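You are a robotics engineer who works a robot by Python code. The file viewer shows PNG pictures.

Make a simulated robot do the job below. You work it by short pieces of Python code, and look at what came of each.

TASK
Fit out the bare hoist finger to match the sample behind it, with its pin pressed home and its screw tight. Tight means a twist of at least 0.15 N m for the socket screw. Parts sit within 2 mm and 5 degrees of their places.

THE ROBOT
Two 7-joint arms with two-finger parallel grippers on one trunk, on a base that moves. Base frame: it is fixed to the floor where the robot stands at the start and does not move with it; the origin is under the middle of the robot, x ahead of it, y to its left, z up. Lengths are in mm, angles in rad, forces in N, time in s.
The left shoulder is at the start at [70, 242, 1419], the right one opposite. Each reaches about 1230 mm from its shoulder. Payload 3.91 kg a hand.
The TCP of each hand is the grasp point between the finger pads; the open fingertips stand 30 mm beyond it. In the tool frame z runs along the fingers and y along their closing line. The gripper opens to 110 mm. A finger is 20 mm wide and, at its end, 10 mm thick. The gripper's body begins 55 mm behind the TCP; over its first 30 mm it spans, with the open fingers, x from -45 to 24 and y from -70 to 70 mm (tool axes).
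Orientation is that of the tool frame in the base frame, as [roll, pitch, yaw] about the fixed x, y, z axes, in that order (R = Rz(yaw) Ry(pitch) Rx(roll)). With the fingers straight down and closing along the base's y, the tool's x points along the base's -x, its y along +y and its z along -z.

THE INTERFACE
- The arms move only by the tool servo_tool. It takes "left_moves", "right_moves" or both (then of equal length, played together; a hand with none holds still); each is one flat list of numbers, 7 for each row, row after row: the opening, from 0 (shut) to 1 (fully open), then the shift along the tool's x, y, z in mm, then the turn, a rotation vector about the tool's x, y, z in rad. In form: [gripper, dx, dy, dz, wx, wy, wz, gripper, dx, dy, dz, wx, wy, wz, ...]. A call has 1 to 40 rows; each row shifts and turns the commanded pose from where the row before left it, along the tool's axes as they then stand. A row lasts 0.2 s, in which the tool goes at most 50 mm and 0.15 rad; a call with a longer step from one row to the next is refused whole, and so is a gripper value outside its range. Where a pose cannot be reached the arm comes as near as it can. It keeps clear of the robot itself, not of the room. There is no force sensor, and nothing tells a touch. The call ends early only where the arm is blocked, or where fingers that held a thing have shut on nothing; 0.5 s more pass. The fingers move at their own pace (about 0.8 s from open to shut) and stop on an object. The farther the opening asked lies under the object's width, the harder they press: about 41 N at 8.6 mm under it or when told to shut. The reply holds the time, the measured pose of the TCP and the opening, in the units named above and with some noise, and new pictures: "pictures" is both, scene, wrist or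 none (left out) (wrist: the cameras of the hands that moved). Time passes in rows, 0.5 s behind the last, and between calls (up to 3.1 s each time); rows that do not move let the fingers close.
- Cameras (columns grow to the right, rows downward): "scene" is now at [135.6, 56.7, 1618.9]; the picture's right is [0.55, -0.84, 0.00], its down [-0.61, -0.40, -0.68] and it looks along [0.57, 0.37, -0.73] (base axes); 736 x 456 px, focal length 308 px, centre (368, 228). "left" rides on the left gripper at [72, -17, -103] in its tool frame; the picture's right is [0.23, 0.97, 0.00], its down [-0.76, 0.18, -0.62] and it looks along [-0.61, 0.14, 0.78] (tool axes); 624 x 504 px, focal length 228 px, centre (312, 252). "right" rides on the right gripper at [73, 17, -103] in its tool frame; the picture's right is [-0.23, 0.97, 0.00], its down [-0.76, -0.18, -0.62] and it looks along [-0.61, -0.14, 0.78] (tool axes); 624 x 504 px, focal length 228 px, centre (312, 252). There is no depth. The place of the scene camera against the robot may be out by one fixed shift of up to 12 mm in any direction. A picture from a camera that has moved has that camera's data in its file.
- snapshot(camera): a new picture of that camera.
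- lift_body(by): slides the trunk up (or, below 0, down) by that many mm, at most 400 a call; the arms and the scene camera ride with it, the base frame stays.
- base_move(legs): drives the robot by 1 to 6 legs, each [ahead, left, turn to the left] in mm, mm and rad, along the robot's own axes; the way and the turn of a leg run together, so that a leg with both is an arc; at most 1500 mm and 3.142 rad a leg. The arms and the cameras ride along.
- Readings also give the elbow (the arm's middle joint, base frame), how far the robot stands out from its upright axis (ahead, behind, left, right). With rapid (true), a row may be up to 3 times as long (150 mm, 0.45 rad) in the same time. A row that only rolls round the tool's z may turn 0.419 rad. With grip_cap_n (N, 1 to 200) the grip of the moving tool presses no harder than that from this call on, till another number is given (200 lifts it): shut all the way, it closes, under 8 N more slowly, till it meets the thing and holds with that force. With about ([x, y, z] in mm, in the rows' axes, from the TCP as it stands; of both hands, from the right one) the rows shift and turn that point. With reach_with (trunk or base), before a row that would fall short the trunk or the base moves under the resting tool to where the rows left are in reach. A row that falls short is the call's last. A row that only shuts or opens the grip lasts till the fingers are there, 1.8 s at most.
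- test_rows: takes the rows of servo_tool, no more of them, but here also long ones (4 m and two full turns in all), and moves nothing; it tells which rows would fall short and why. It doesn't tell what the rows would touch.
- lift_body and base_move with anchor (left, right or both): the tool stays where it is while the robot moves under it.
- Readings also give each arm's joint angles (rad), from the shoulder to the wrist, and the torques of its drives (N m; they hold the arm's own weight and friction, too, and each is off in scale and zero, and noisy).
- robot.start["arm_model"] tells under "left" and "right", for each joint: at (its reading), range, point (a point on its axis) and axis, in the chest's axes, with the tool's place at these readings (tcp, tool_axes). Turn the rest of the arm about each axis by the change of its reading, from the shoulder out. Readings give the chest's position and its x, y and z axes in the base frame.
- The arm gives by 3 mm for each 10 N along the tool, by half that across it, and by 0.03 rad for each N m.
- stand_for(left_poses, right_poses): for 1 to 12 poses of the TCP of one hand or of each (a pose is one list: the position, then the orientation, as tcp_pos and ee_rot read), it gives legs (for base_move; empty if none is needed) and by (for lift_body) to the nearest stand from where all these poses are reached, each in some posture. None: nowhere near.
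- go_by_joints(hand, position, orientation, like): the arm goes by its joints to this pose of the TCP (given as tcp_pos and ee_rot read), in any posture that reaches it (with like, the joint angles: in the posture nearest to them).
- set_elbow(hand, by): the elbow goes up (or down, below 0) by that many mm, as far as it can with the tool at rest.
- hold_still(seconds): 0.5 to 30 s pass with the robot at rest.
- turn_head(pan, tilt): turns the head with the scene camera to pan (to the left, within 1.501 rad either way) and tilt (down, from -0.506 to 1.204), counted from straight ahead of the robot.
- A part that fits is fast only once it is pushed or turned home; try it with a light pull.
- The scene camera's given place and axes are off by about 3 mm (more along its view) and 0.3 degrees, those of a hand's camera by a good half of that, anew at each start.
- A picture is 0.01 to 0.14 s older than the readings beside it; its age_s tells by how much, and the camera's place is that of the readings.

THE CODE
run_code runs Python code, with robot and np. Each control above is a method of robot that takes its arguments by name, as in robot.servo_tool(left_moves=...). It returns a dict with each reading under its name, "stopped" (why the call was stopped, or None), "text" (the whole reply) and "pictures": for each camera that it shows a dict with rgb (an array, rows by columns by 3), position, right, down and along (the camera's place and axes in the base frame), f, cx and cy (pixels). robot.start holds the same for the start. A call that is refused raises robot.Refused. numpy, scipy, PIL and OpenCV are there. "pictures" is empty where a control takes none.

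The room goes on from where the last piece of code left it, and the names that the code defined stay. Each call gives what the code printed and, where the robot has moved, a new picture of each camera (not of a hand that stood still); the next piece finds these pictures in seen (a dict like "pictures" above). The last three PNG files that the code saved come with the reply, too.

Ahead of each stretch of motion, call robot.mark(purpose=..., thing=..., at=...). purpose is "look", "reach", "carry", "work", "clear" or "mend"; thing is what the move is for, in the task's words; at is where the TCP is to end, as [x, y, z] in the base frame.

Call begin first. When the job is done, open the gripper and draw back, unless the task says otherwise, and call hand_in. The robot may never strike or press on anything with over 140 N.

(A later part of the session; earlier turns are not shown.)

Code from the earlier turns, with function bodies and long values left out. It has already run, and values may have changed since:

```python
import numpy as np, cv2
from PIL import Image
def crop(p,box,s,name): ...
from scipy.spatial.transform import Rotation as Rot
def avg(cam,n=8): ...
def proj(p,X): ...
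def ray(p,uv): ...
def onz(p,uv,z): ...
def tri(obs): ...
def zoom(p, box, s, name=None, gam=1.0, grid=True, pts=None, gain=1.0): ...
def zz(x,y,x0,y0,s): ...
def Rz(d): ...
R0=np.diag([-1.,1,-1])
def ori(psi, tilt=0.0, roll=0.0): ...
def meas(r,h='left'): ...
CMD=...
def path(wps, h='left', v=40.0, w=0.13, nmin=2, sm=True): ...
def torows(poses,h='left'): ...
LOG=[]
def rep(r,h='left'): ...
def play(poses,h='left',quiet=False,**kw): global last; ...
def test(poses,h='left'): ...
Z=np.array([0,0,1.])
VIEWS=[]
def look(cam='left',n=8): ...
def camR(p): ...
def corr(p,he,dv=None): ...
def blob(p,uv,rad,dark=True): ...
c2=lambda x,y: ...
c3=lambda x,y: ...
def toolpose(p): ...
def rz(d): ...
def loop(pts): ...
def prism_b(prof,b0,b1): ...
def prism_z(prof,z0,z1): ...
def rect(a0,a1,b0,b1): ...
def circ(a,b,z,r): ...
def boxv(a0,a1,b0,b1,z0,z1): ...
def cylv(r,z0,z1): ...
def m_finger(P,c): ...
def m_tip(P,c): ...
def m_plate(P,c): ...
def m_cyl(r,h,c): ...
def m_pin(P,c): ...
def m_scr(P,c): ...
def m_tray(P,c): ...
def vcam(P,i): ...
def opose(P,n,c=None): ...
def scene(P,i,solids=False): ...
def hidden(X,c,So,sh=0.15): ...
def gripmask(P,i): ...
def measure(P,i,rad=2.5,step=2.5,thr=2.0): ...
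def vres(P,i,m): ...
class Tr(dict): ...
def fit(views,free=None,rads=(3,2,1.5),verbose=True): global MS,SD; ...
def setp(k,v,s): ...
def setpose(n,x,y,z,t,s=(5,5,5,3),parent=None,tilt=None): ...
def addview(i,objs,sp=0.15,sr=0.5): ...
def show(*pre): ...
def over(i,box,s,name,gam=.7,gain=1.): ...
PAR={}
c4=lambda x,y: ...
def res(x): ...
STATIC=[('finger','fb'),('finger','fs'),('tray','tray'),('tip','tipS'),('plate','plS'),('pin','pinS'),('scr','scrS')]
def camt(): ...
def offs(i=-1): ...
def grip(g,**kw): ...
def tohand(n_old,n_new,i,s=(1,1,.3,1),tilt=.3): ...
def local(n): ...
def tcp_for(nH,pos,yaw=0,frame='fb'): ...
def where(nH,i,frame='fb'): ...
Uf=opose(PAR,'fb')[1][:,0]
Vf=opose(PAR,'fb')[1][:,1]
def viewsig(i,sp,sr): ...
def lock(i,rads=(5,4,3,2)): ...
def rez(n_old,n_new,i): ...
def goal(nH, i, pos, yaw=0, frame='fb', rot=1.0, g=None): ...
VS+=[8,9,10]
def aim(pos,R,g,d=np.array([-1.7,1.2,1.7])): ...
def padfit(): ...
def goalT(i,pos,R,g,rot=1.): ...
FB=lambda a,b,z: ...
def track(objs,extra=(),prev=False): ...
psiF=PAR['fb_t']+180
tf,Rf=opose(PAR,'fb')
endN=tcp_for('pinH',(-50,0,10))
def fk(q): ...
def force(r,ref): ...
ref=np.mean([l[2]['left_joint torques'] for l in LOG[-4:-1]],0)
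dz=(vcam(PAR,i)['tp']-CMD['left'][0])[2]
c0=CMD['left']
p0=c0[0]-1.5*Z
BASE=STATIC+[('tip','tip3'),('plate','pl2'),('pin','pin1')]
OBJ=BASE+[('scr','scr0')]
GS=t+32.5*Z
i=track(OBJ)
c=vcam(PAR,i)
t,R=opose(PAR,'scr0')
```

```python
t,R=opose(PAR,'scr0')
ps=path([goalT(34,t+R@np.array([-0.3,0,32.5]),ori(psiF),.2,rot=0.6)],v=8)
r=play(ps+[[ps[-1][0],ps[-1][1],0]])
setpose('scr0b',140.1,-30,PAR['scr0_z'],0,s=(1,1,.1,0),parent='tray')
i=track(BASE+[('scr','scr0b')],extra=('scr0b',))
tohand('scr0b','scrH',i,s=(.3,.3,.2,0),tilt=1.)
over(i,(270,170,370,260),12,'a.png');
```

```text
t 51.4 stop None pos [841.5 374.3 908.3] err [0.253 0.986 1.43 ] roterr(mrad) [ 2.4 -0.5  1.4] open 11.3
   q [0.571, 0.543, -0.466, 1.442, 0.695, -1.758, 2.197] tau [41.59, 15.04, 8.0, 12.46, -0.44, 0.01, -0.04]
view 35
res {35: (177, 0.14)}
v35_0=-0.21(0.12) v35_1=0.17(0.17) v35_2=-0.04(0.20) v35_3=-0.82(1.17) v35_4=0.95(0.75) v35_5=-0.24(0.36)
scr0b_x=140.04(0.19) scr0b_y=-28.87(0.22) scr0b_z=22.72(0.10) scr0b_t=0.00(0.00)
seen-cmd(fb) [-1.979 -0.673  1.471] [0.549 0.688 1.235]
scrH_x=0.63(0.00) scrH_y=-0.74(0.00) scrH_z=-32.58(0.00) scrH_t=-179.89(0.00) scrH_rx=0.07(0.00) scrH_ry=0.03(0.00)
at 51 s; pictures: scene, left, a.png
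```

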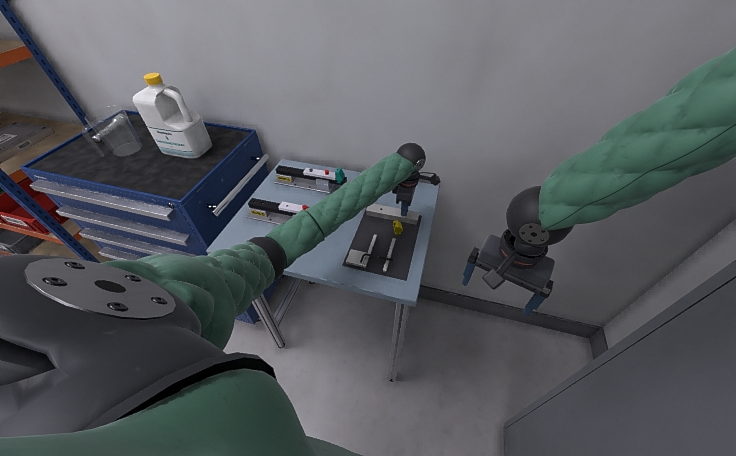

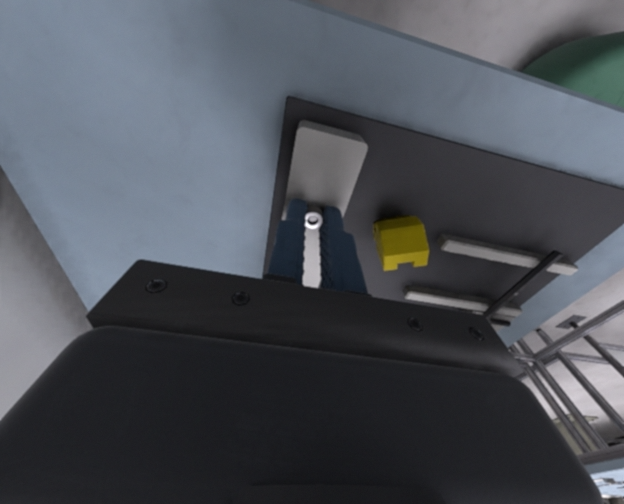

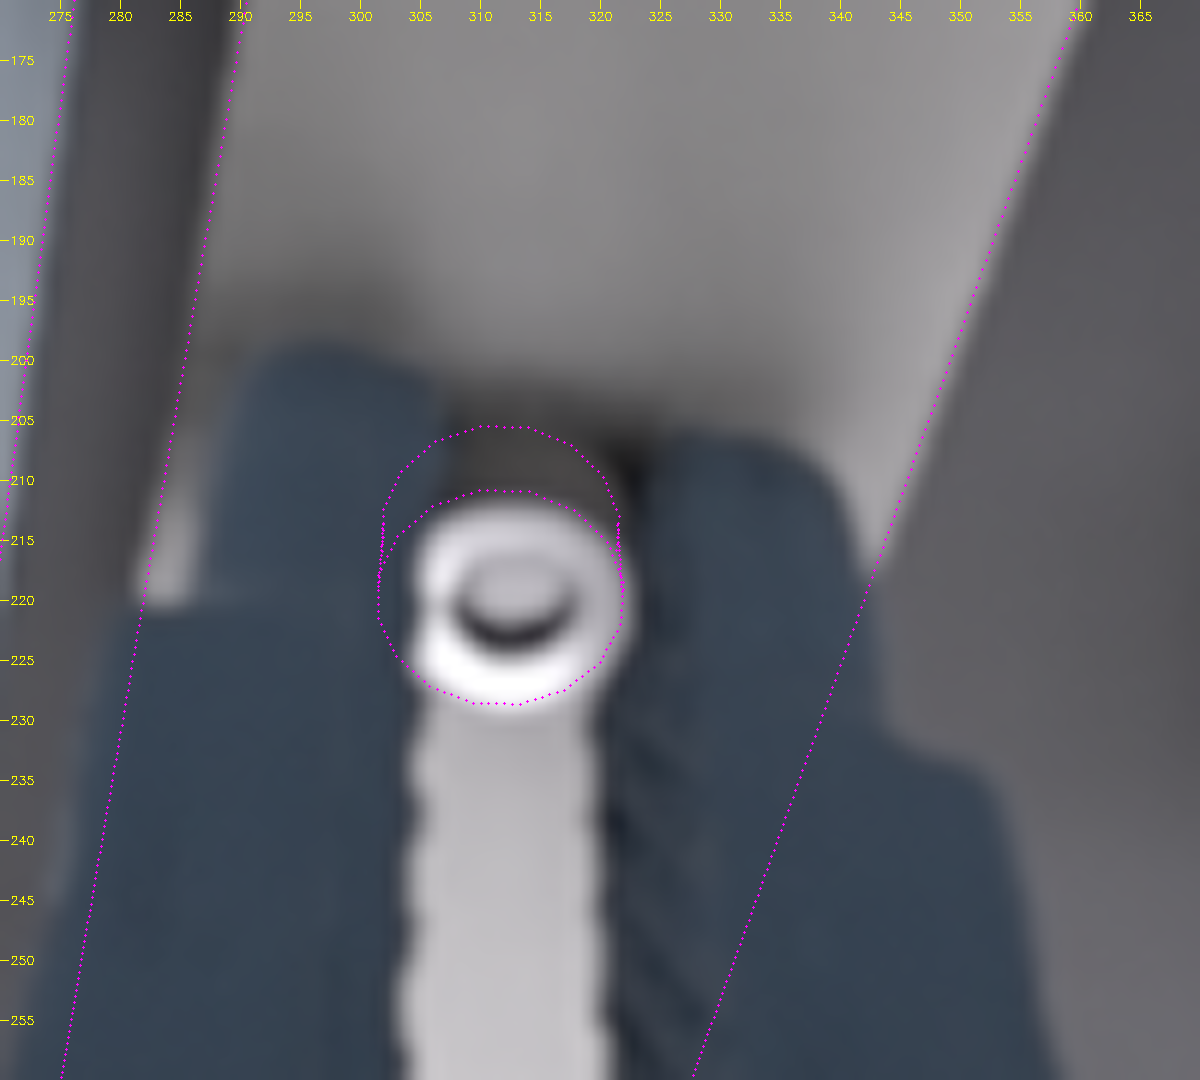

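```python
setp('scrH_y',0.05,.05)
tf,Rf=opose(PAR,'fb');c0=CMD['left']
endS=tcp_for('scrH',(-114,0,16))
robot.mark(purpose='carry',thing='socket screw',at=endS[0].round().tolist())
up=[[c0[0]+h*Z,c0[1],0] for h in (5,15,32)]
sv=CMD['left'];CMD['left']=up[-1]
ps=path([aim(*tcp_for('scrH',(235,105,32)),0),aim(*tcp_for('scrH',(-60,45,44)),0),aim(*tcp_for('scrH',(-110,6,42)),0),aim(*tcp_for('scrH',(-114.4,0.5,35)),0)],v=38);CMD['left']=sv
r=play(up+ps)
OBJ=BASE+[('scr','scrH')]
i=track(OBJ,('scrH_x',));where('scrH',i)
over(i,(280,165,350,245),14,'a.png');zoom(VIEWS[i],(280,165,350,245),14,'b.png',.7);
zoom(avg('scene'),(262,176,322,226),16,'c.png',.7);
c=vcam(PAR,i);t,R=opose(PAR,'scrH',c)
for Ln in (12,14,16,18,20,22,24): print(Ln,proj(c,t+R@np.array([3.8,.9,-Ln])),proj(c,t+R@np.array([0,0,-Ln])))
```

```text
t 55.1 stop None pos [625.6 701.4 971. ] err [ 0.549  0.798 -0.698] roterr(mrad) [ 1.6 -0.2  1. ] open 11.3
   q [0.035, 1.026, 0.01, 1.674, 1.028, -1.663, 1.953] tau [21.23, 37.9, 12.47, 8.25, -0.46, -0.09, -0.02]
view 36
res {36: (182, 0.18)}
v36_0=-0.22(0.16) v36_1=-1.40(0.14) v36_2=-1.46(0.13) v36_3=0.93(0.77) v36_4=-0.51(0.91) v36_5=-1.63(0.25)
scrH_x=0.77(0.14)
seen-cmd(fb) [-1.118  0.565 -0.529] [0.736 0.743 0.76 ]
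scrH in fb [-114.028    2.357   32.771] [0.042 0.043 0.044]
12 [312.738 201.607] [312.754 206.638]
14 [312.73 200.35] [312.745 205.351]
16 [312.722 199.117] [312.737 204.089]
18 [312.714 197.907] [312.729 202.85 ]
20 [312.706 196.719] [312.721 201.633]
22 [312.698 195.554] [312.713 200.44 ]
24 [312.691 194.41 ] [312.706 199.268]
at 55 s; pictures: scene, left, a.png, b.png, c.png
```

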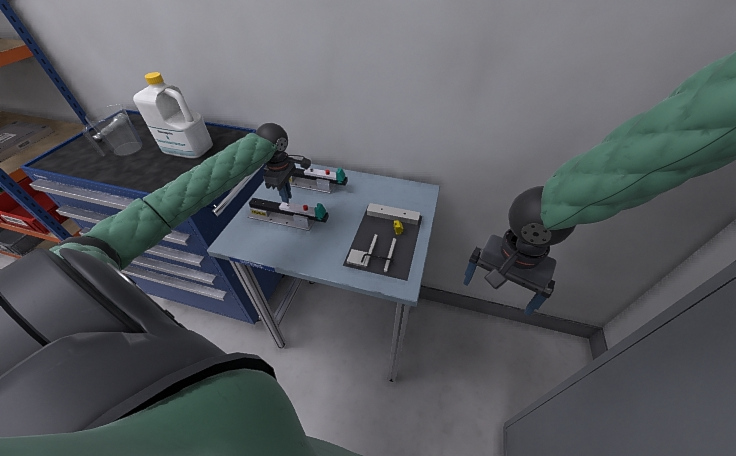

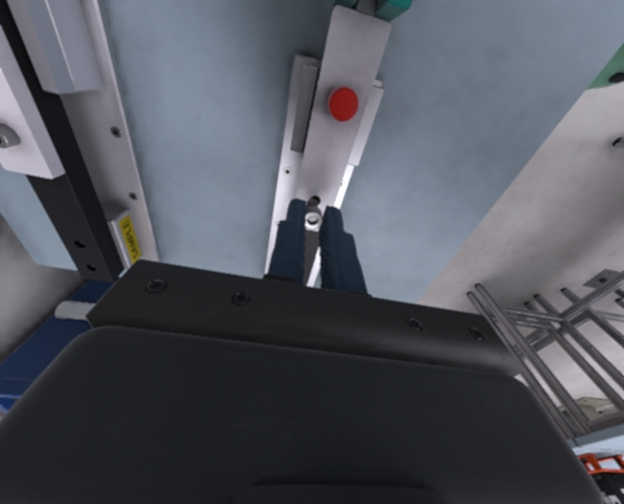

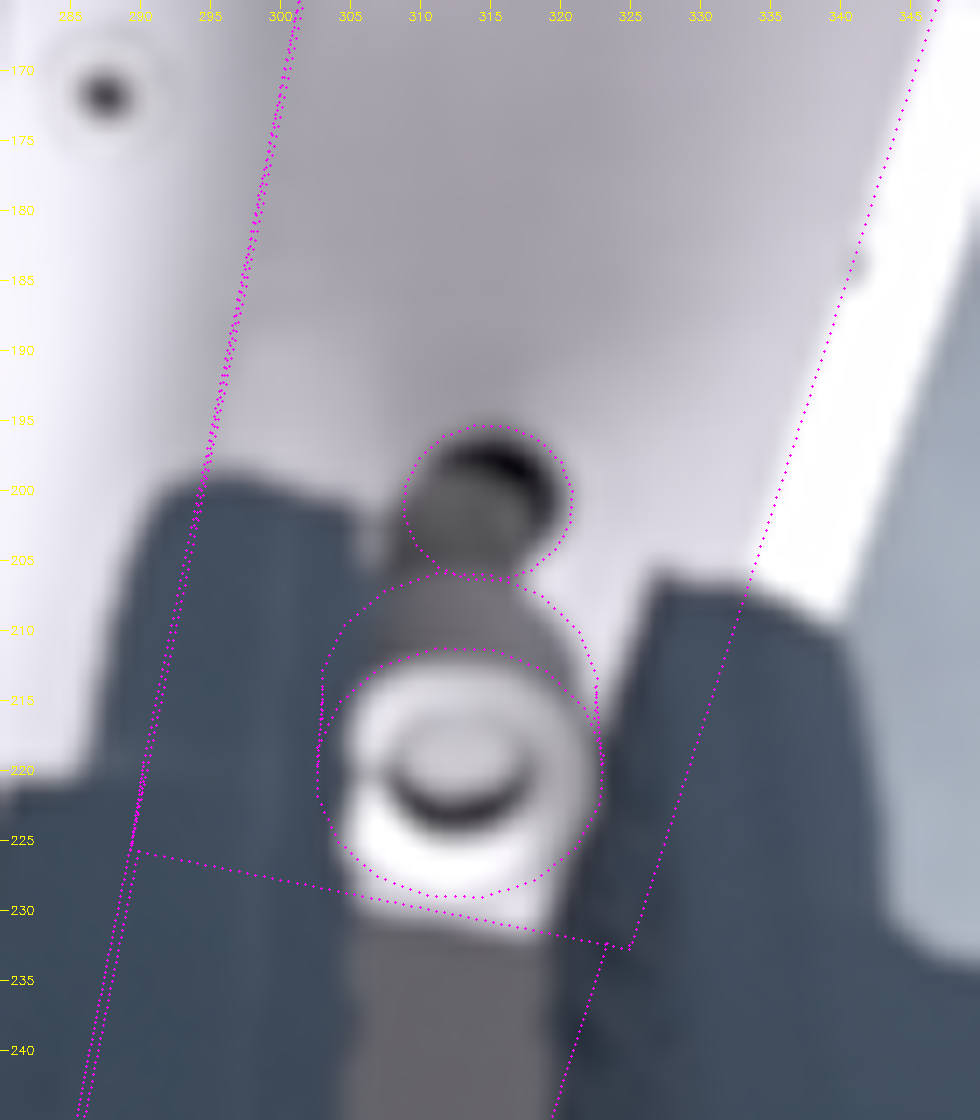

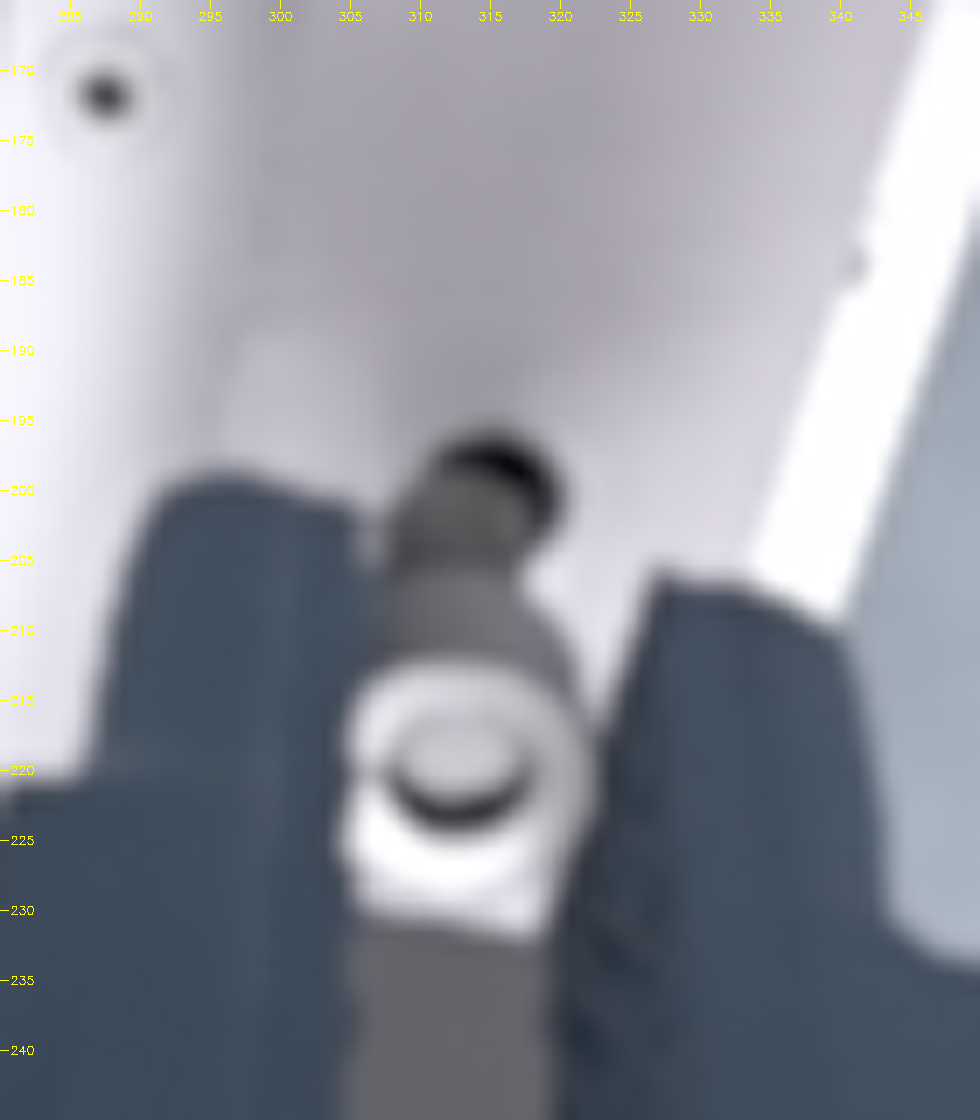

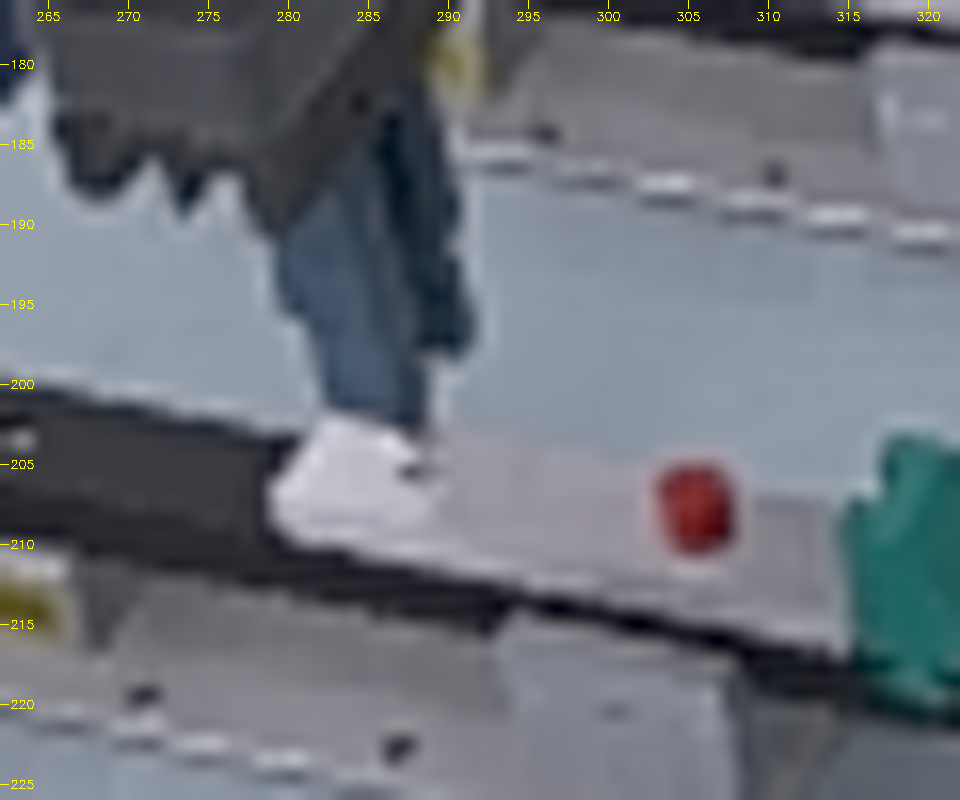

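```python
r=play([list(goal('scrH',i,q,rot=0)) for q in ((-114.0,1.2,30.5),(-114.05,0.95,28.5))])
i=track(OBJ);where('scrH',i)
over(i,(280,165,350,245),12,'a.png');
```

```text
t 55.7 stop None pos [621.8 700.6 967.7] err [-1.901  0.394  0.273] roterr(mrad) [ 1.6 -0.2  1. ] open 11.3
   q [0.028, 1.025, 0.012, 1.676, 1.026, -1.658, 1.953] tau [21.29, 37.93, 12.48, 8.05, -0.36, 0.01, -0.1]
view 37
res {37: (155, 0.16)}
v37_0=0.46(0.17) v37_1=-0.94(0.15) v37_2=0.30(0.13) v37_3=2.76(0.81) v37_4=-0.11(0.95) v37_5=0.43(0.28)
seen-cmd(fb) [-2.067 -0.242  0.706] [0.253 2.039 0.782]
scrH in fb [-115.041    0.127   29.737] [0.015 0.117 0.045]
at 56 s; pictures: scene, left, a.png
```

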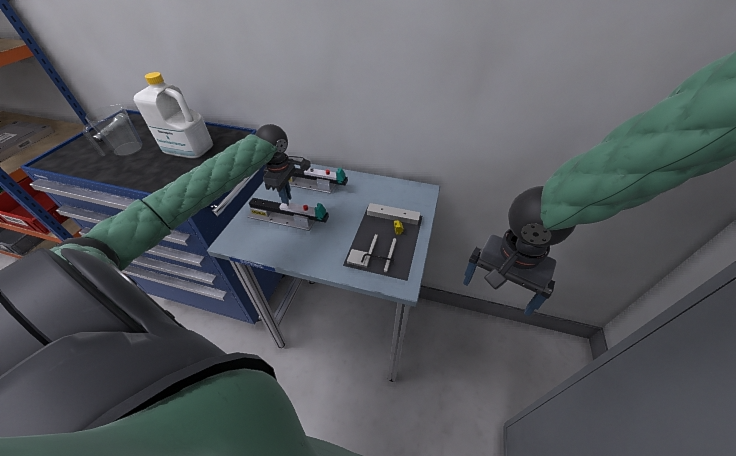

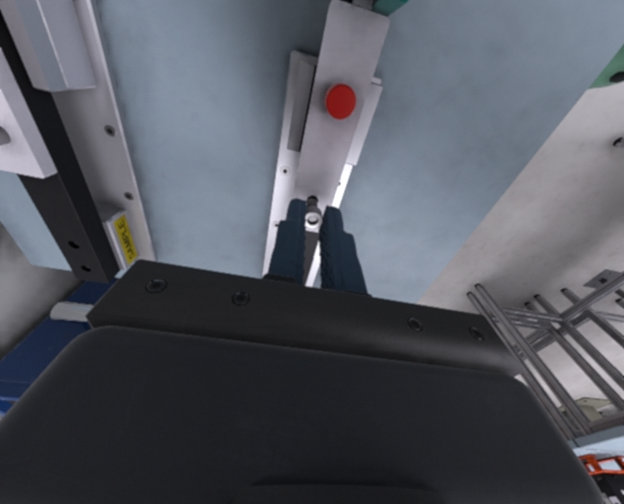

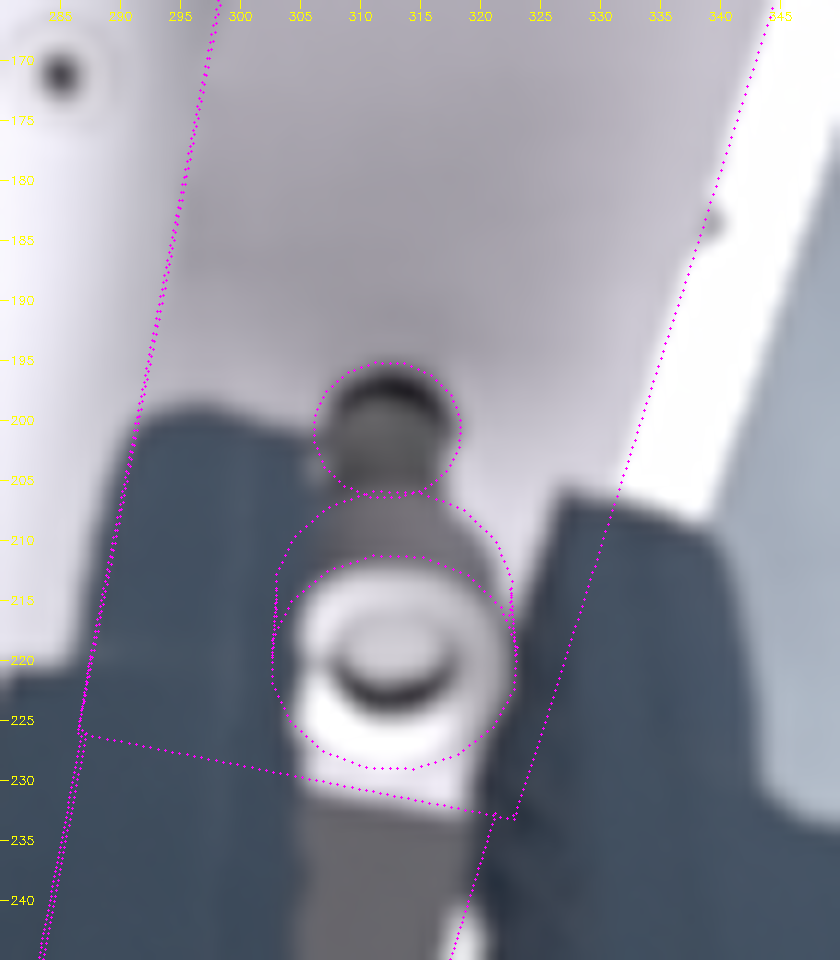

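```python
ref=np.mean([l[2]['left_joint torques'] for l in LOG[-2:]],0)
r=play([list(goal('scrH',i,q,rot=0)) for q in ((-114.4,0.5,28.3),(-114.4,0.5,26),(-114.3,0.4,23.5),(-114.2,0.1,21))])
i=track(OBJ);where('scrH',i);print('F',Rf.T@force(last,ref))
over(i,(280,165,350,245),12,'a.png');
```

```text
t 56.8 stop None pos [622.6 700.5 961.1] err [-1.324  1.105  2.41 ] roterr(mrad) [ 1.6 -0.2  1. ] open 11.3
   q [0.023, 1.019, 0.01, 1.67, 1.019, -1.649, 1.951] tau [19.88, 38.43, 12.8, 8.47, -0.48, 0.01, -0.03]
view 38
res {38: (138, 0.19)}
v38_0=-0.82(0.17) v38_1=-0.19(0.14) v38_2=-0.15(0.14) v38_3=1.86(0.82) v38_4=-1.00(1.03) v38_5=-0.20(0.34)
seen-cmd(fb) [-2.364 -0.799  1.826] [0.144 2.59  0.502]
scrH in fb [-114.515   -0.46    22.12 ] [0.008 0.148 0.029]
F [ 0.057 -0.094 -0.466]
at 57 s; pictures: scene, left, a.png
```

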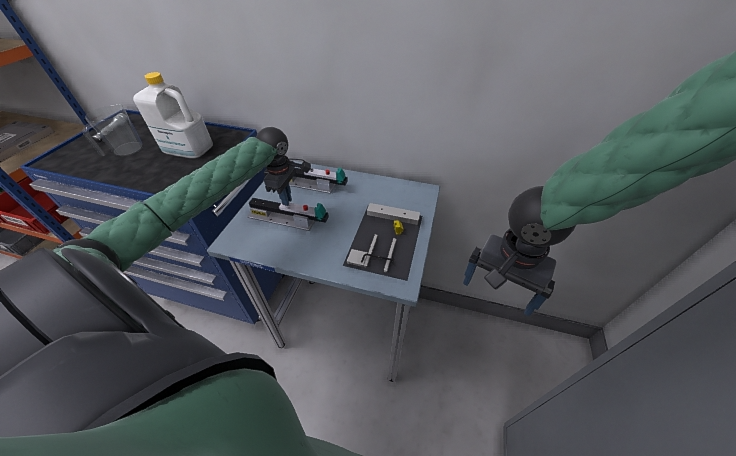

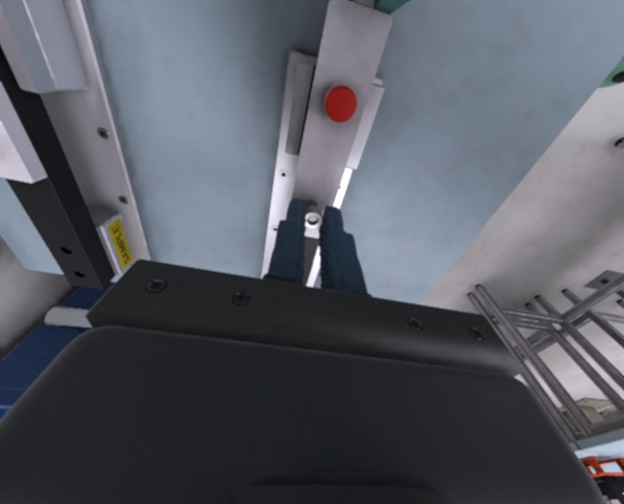

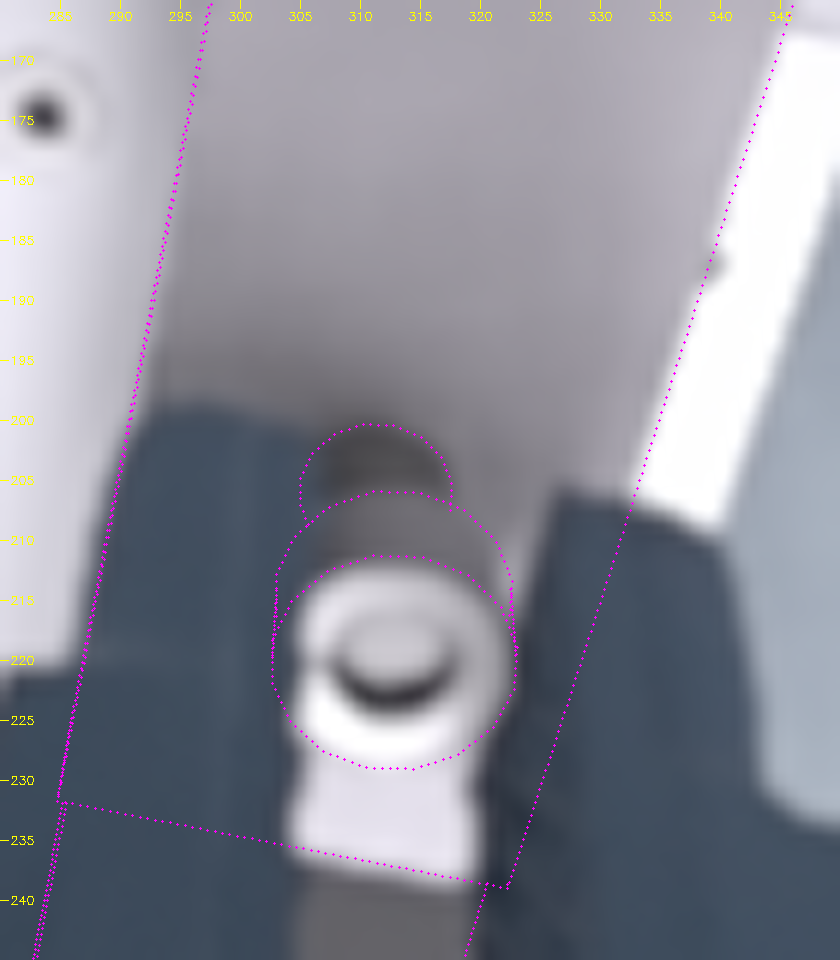

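```python
setpose('pl3',PAR['pl2_x'],PAR['pl2_y'],0,PAR['pl2_t'],s=(.4,.4,.03,1),parent='fb')
BASE=STATIC+[('tip','tip3'),('plate','pl3'),('pin','pin1')];VIEWS[i]['objs']=OBJ=BASE+[('scr','scrH')]
fit([i],free=lambda k:k.startswith(('v%d_'%i,'pl3')),rads=(2,1.5,1.2));show('pl3');where('scrH',i)
r=play([list(goal('scrH',i,q,rot=0)) for q in ((-114.1,0,20),(-114.1,0,17.5),(-114.1,0,15.5),(-114.1,0,13.8))])
i=track(OBJ,('pl3',));where('scrH',i);print('F',Rf.T@force(last,ref))
over(i,(280,165,350,245),12,'a.png');
```

```text
res {38: (140, 0.15)}
pl3_x=-50.28(0.07) pl3_y=0.07(0.07) pl3_z=0.00(0.03) pl3_t=-0.13(0.09)
scrH in fb [-114.357   -0.638   22.368] [-0.013  0.132  0.042]
t 57.8 stop None pos [622.2 701.4 953.2] err [-2.409  2.062  3.077] roterr(mrad) [1.4 3.9 2. ] open 11.3
   q [0.026, 1.012, 0.0, 1.662, 1.012, -1.644, 1.946] tau [21.99, 36.03, 12.59, 8.86, -0.37, 1.35, -0.02]
view 39
res {39: (116, 0.14)}
v39_0=-0.02(0.16) v39_1=-1.32(0.13) v39_2=0.23(0.15) v39_3=1.67(0.94) v39_4=-0.88(1.01) v39_5=0.68(0.44)
pl3_x=-50.23(0.07) pl3_y=0.15(0.07) pl3_z=0.00(0.03) pl3_t=-0.24(0.10)
seen-cmd(fb) [-2.27  -1.367  3.071] [-1.674  3.44   0.871]
scrH in fb [-114.192   -0.45    14.798] [-0.096  0.197  0.05 ]
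F [-2.626 -5.317  2.049]
at 58 s; pictures: scene, left, a.png
```

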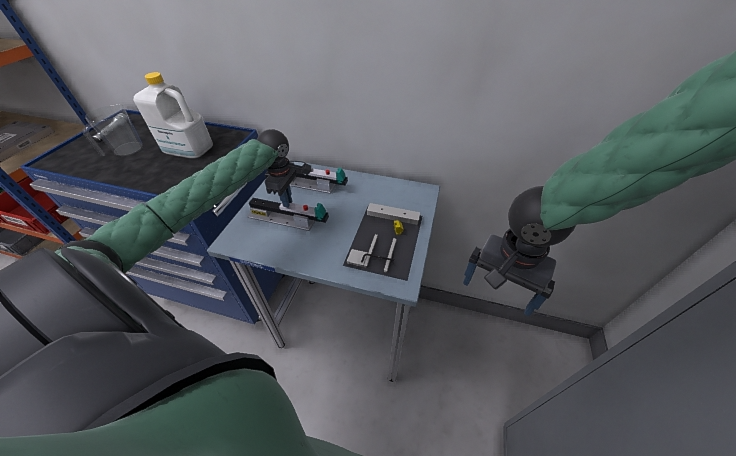

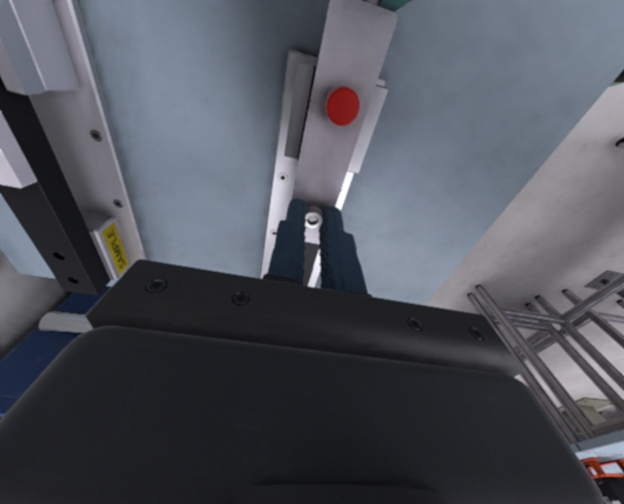

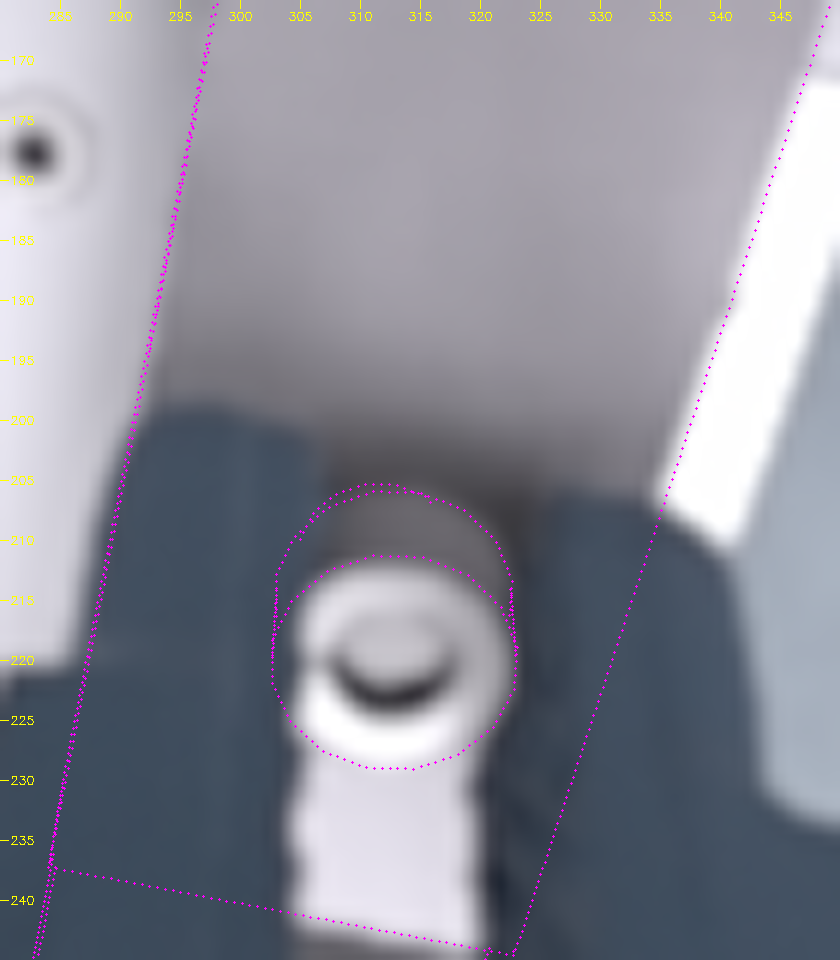

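```python
print([l for l in last['text'].split('\n') if 'allow' in l])
def roll(ang,g,dz=0.,step=.38,pre=(),post=(),about=(-0.5,0,0),**kw):
    # turn about the tool's z through the point about; ang>0 is clockwise seen from above
    global last
    n=int(np.ceil(abs(ang)/step+1));sp=np.ones(n);sp[0]=sp[-1]=.5;sp/=sp.sum()
    rows=[list(x) for x in pre]+[[g,0,0,dz*s,0,0,ang*s] for s in sp]+[list(x) for x in post]
    r=robot.servo_tool(left_moves=[float(v) for x in rows for v in x],about=[float(v) for v in about],**kw)
    p,R,_=CMD['left'];q=p+R@np.array(about,float)
    for x in rows: q=q+R@np.array(x[1:4],float);R=R@Rot.from_rotvec(x[4:]).as_matrix()
    CMD['left']=[q-R@np.array(about,float),R,rows[-1][0]];last=r
    LOG.append(('left',list(CMD['left']),{k:v for k,v in r.items() if k!='pictures'}));rep(r)
    if r['stopped']: print(r['text'])
    return r
robot.mark(purpose='work',thing='socket screw',at=tcp_for('scrH',(-114,0,10))[0].round().tolist())
c0=CMD['left'];print('cmd tilt',c0[1][:,2])
d=c0[1].T@(Rf@np.array([-.3,-.65,-.6]))
w=c0[1].T@np.cross(c0[1][:,2],-Z)
pre=[[0,*d,*(0*w)]]
try: r=roll(2.4,0,dz=.5,pre=pre)
except robot.Refused as e:
    print('refused',e);r=roll(2.4,0,dz=0,pre=pre)
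i=track(OBJ,('pl3',));where('scrH',i);print('F',Rf.T@force(last,ref))
over(i,(280,165,350,245),12,'a.png');
```

```text
["left joints allow a turn about the tool's z of: [5.061, -1.396]"]
cmd tilt [-0.001 -0.001 -1.   ]
t 60.0 stop None pos [621.3 701.2 953.1] err [-2.021  1.038  4.077] roterr(mrad) [ 0.7 -2.1 -1.2] open 11.3
   q [0.103, 1.244, -0.302, 1.662, 1.22, -1.412, -0.346] tau [18.74, 37.46, 11.05, 5.59, 0.03, 0.09, -0.05]
view 40
res {40: (254, 0.16)}
v40_0=0.84(0.11) v40_1=-1.41(0.12) v40_2=-0.18(0.17) v40_3=3.43(0.30) v40_4=0.62(0.68) v40_5=2.38(0.37)
pl3_x=-49.98(0.19) pl3_y=0.41(0.09) pl3_z=0.00(0.03) pl3_t=-0.22(0.09)
seen-cmd(fb) [-1.78  -0.302  3.979] [0.343 2.114 1.092]
scrH in fb [-113.526    0.299   14.602] [  -0.069   -0.092 -137.447]
F [ 0.63  -0.484  5.004]
at 60 s; pictures: scene, left, a.png
```

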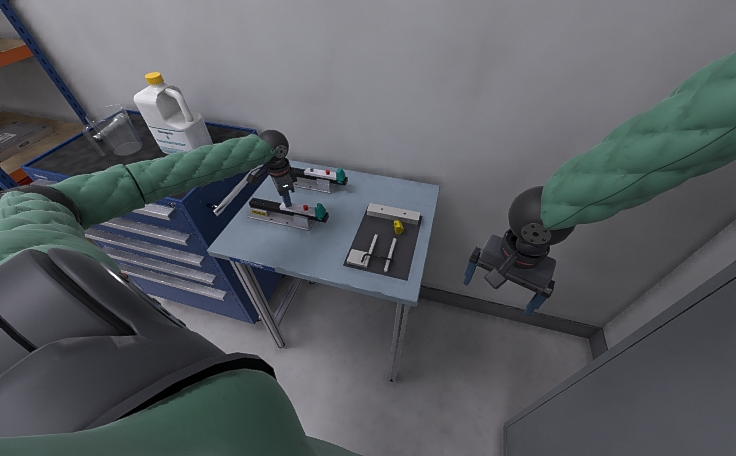

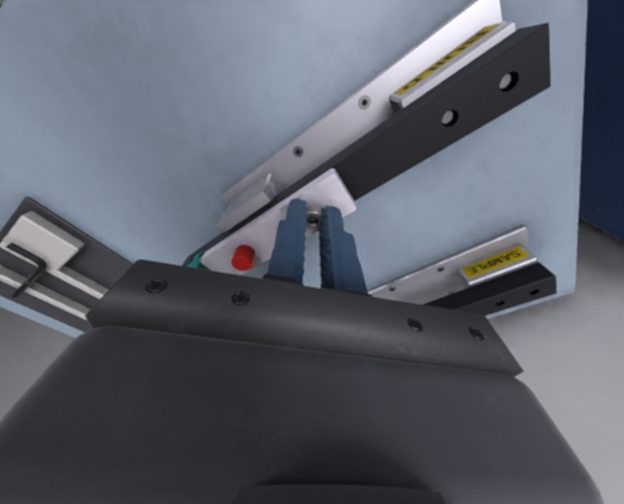

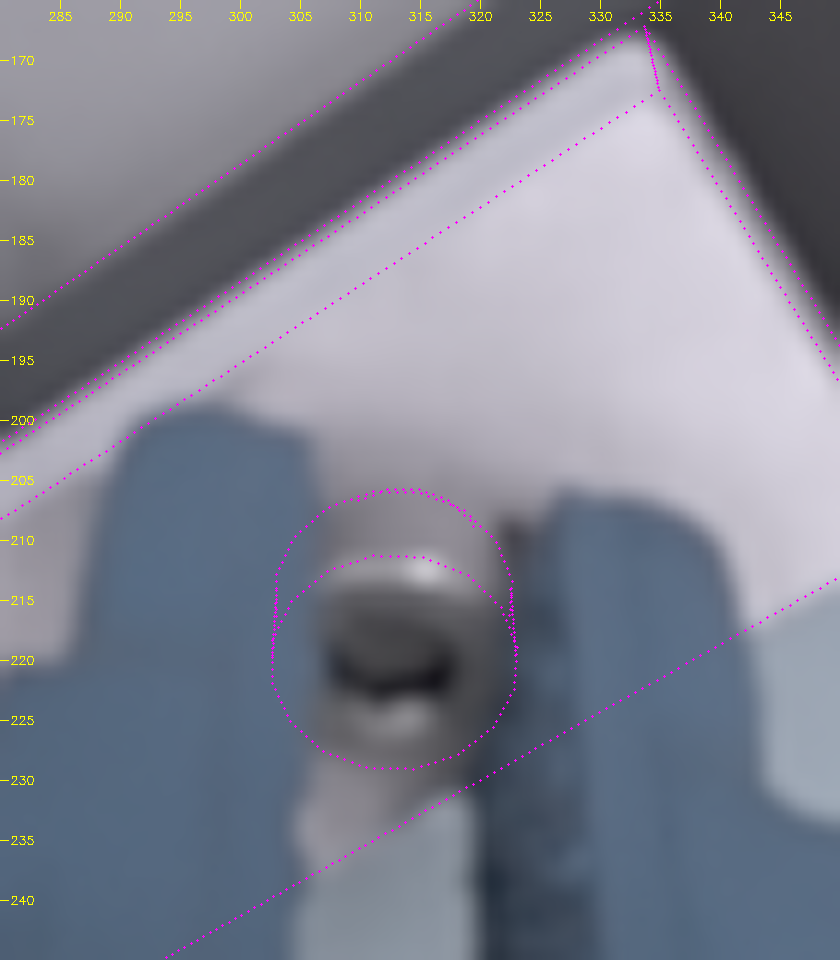

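```python
setp('F_bk',PAR['F_bk'],0)
c=vcam(PAR,i);print('finger back end',Rf.T@(onz(c,(549,24),tf[2])-tf),Rf.T@(onz(c,(550,86),tf[2])-tf),'table edge',Rf.T@(onz(c,(583,100),tf[2]-55)-tf))
print([l for l in last['text'].split('\n') if 'allow' in l])
r=roll(2.45,0,dz=.4)
i=track(OBJ,('pl3',));where('scrH',i);print('F',Rf.T@force(last,ref))
print([l for l in last['text'].split('\n') if 'allow' in l])
over(i,(280,165,350,245),12,'a.png');
```

```text
finger back end [-257.881  -14.008    0.   ] [-257.511   14.368    0.   ] table edge [-314.826   66.551  -55.   ]
["left joints allow a turn about the tool's z of: [2.618, -3.84]"]
t 62.0 stop None pos [621.7 701.  952.6] err [-2.545  1.011  3.978] roterr(mrad) [ 0.4 -8.2  8.8] open 11.3
   q [0.223, 1.33, -0.511, 1.665, 1.295, -1.309, -2.756] tau [17.2, 39.12, 10.85, 3.26, -0.43, -0.91, 0.2]
view 41
res {41: (401, 0.21)}
v41_0=-1.27(0.11) v41_1=0.20(0.10) v41_2=0.20(0.11) v41_3=-0.69(0.26) v41_4=-1.30(0.64) v41_5=2.46(0.31)
pl3_x=-50.14(0.09) pl3_y=0.36(0.06) pl3_z=0.01(0.03) pl3_t=-0.16(0.06)
seen-cmd(fb) [-2.043 -0.666  3.65 ] [ 8.758 -2.686 10.335]
scrH in fb [-113.778   -0.282   13.869] [ 0.262 -0.384 82.707]
F [5.093 1.661 4.774]
["left joints allow a turn about the tool's z of: [0.175, -6.283]"]
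at 62 s; pictures: scene, left, a.png
```

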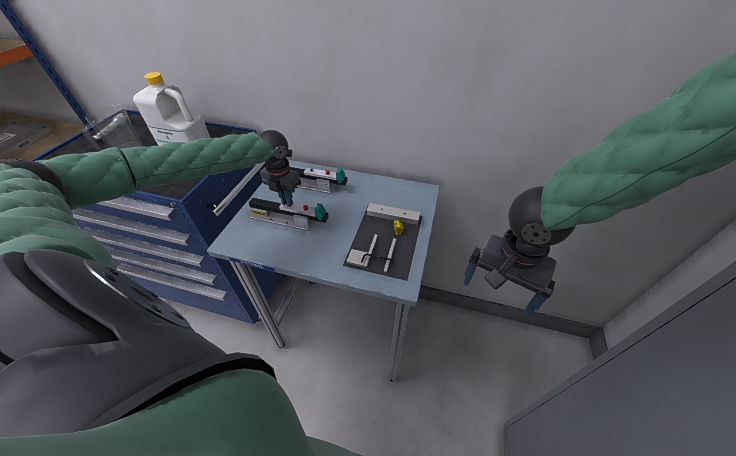

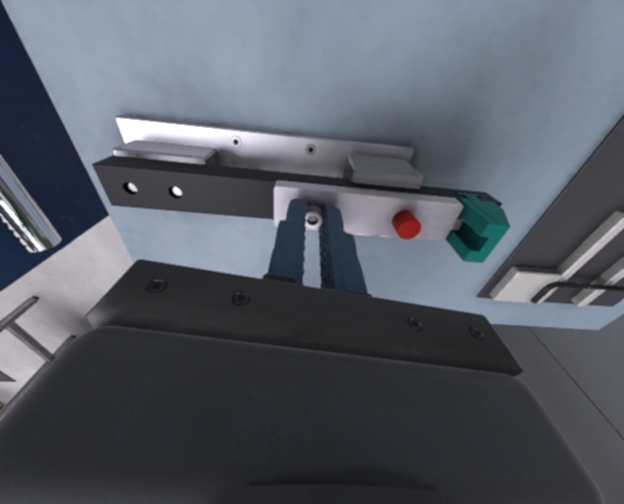

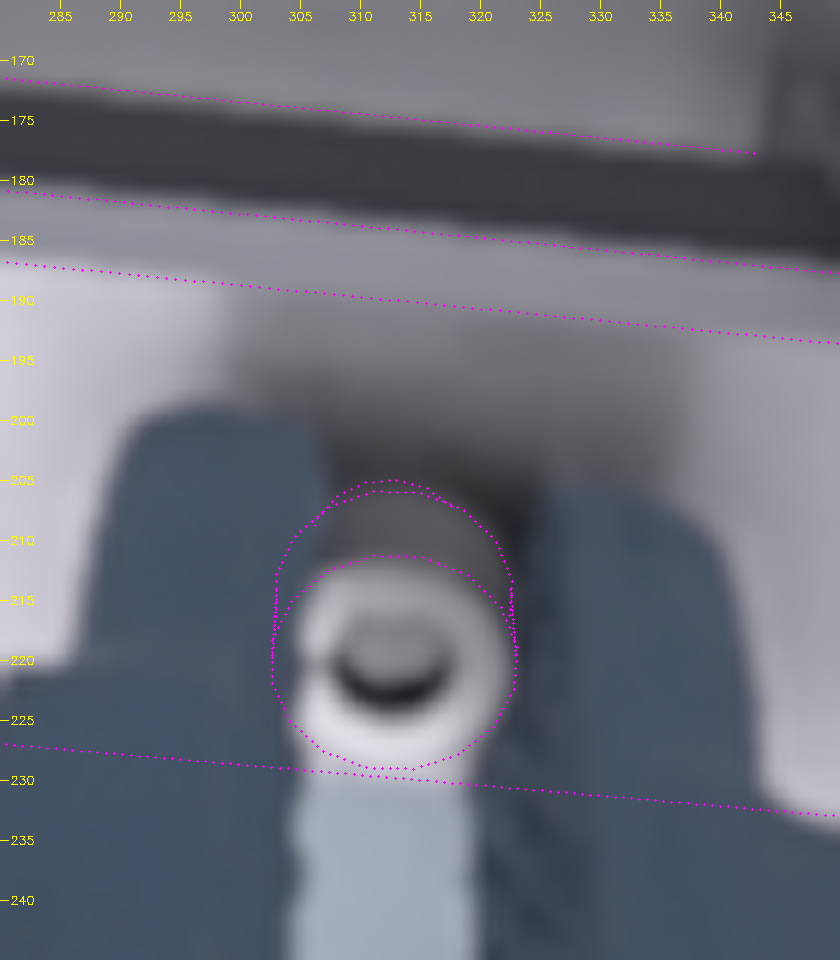

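```python
setp('F_bk',258,0)
r=roll(-5.55,.22,step=.415,pre=[[.22,0,0,0,0,0,0]])
setpose('scr1',-114,0,13.8,0,s=(.05,.05,2,0),parent='fb')
i=track(BASE+[('scr','scr1')],('scr1',));c=vcam(PAR,i);print('tcp fb',Rf.T@(c['tp']-tf),'screw in tool',c['tR'].T@(FB(-114,0,PAR['scr1_z'])-c['tp']))
print([l for l in last['text'].split('\n') if 'allow' in l],last['left_elbow'])
over(i,(280,165,350,245),12,'a.png');
```

```text
t 66.6 stop None pos [623.  700.7 951. ] err [-1.172  1.061  2.378] roterr(mrad) [-2.4 -1.3 -3. ] open 24.3
   q [0.031, 0.915, 0.093, 1.66, 0.918, -1.724, 2.581] tau [19.95, 36.47, 11.89, 9.95, -0.32, 0.0, -0.13]
view 42
res {42: (330, 0.26)}
v42_0=-0.93(0.15) v42_1=0.01(0.19) v42_2=0.39(0.11) v42_3=-3.03(1.21) v42_4=-1.55(1.01) v42_5=-0.31(0.52)
scr1_x=-114.00(0.05) scr1_y=-0.01(0.05) scr1_z=14.71(0.27) scr1_t=0.00(0.00)
seen-cmd(fb) [-1.594 -0.55   2.31 ] [ 0.07  -4.733 -2.698]
tcp fb [-113.068    0.183   45.109] screw in tool [-0.932 -0.586 30.399]
["left joints allow a turn about the tool's z of: [5.76, -0.698]"] [116.1, 674.0, 1092.3]
at 67 s; pictures: scene, left, a.png
```

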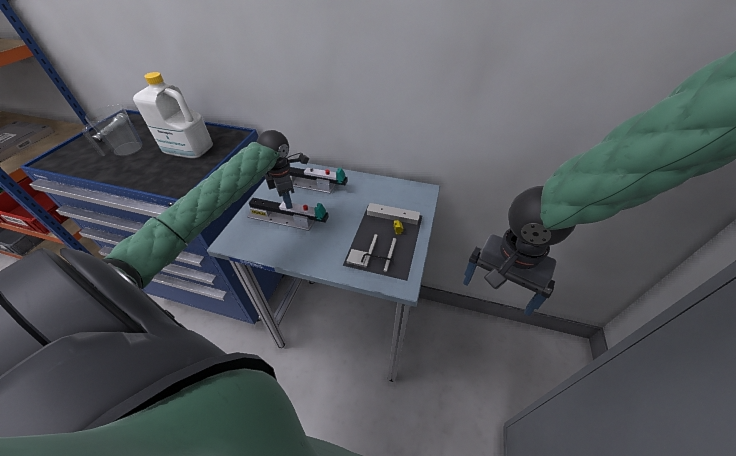

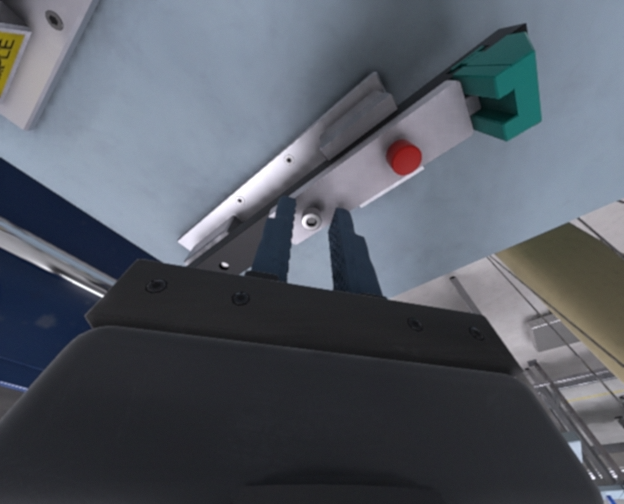

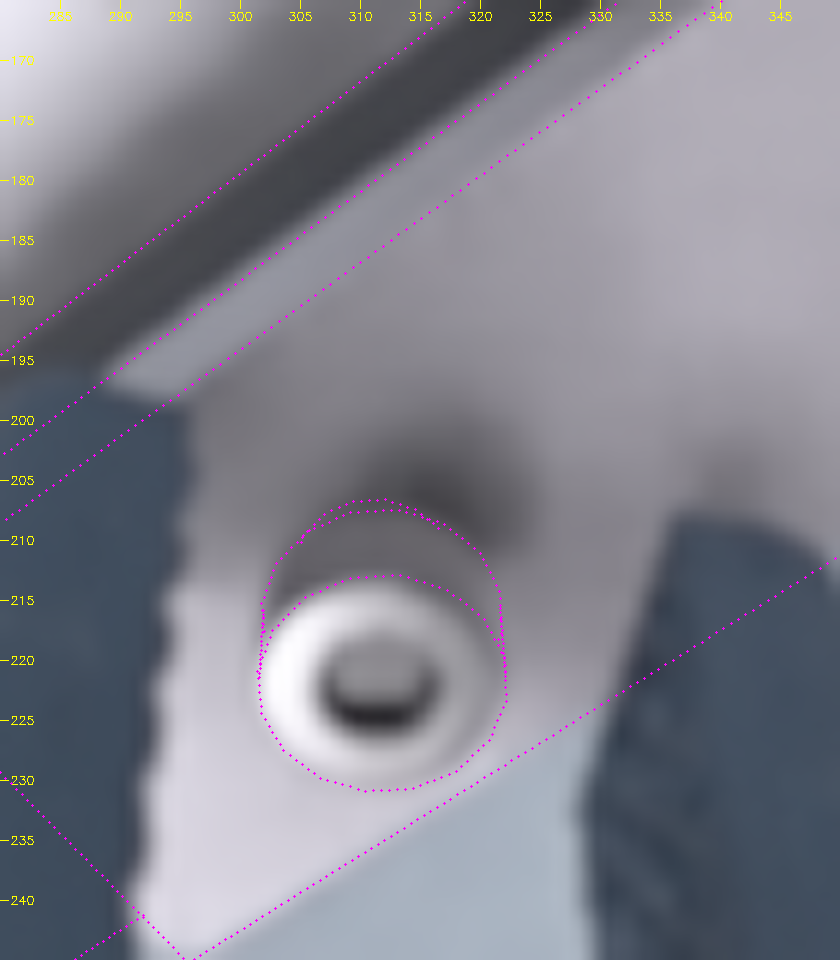

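```python
def scrlook():
    i=track(BASE+[('scr','scr1')],('scr1_z',));c=vcam(PAR,i);print('tcp fb',Rf.T@(c['tp']-tf),'screw in tool',c['tR'].T@(FB(-114,0,PAR['scr1_z'])-c['tp']));return i
r=roll(5.55,0,dz=1.1,step=.415,pre=[[0,0,0,0,0,0,0]])
i=scrlook();over(i,(280,165,350,245),12,'a.png');
```

```text
t 70.4 stop None pos [622.8 700.1 948.7] err [-1.444  0.111  1.178] roterr(mrad) [-2.4 -3.6 -3.2] open 11.7
   q [0.234, 1.326, -0.522, 1.66, 1.297, -1.312, -2.766] tau [19.05, 38.58, 11.62, 3.55, -0.16, -0.69, -0.05]
view 43
res {43: (425, 0.2)}
v43_0=0.81(0.10) v43_1=1.31(0.06) v43_2=0.82(0.06) v43_3=-3.65(0.19) v43_4=0.85(0.66) v43_5=0.07(0.25)
scr1_z=14.99(0.24)
seen-cmd(fb) [-2.345  0.076  2.06 ] [ 0.927 -4.369 -1.42 ]
tcp fb [-114.132    0.981   43.759] screw in tool [-0.963  0.129 28.771]
at 70 s; pictures: scene, left, a.png
```

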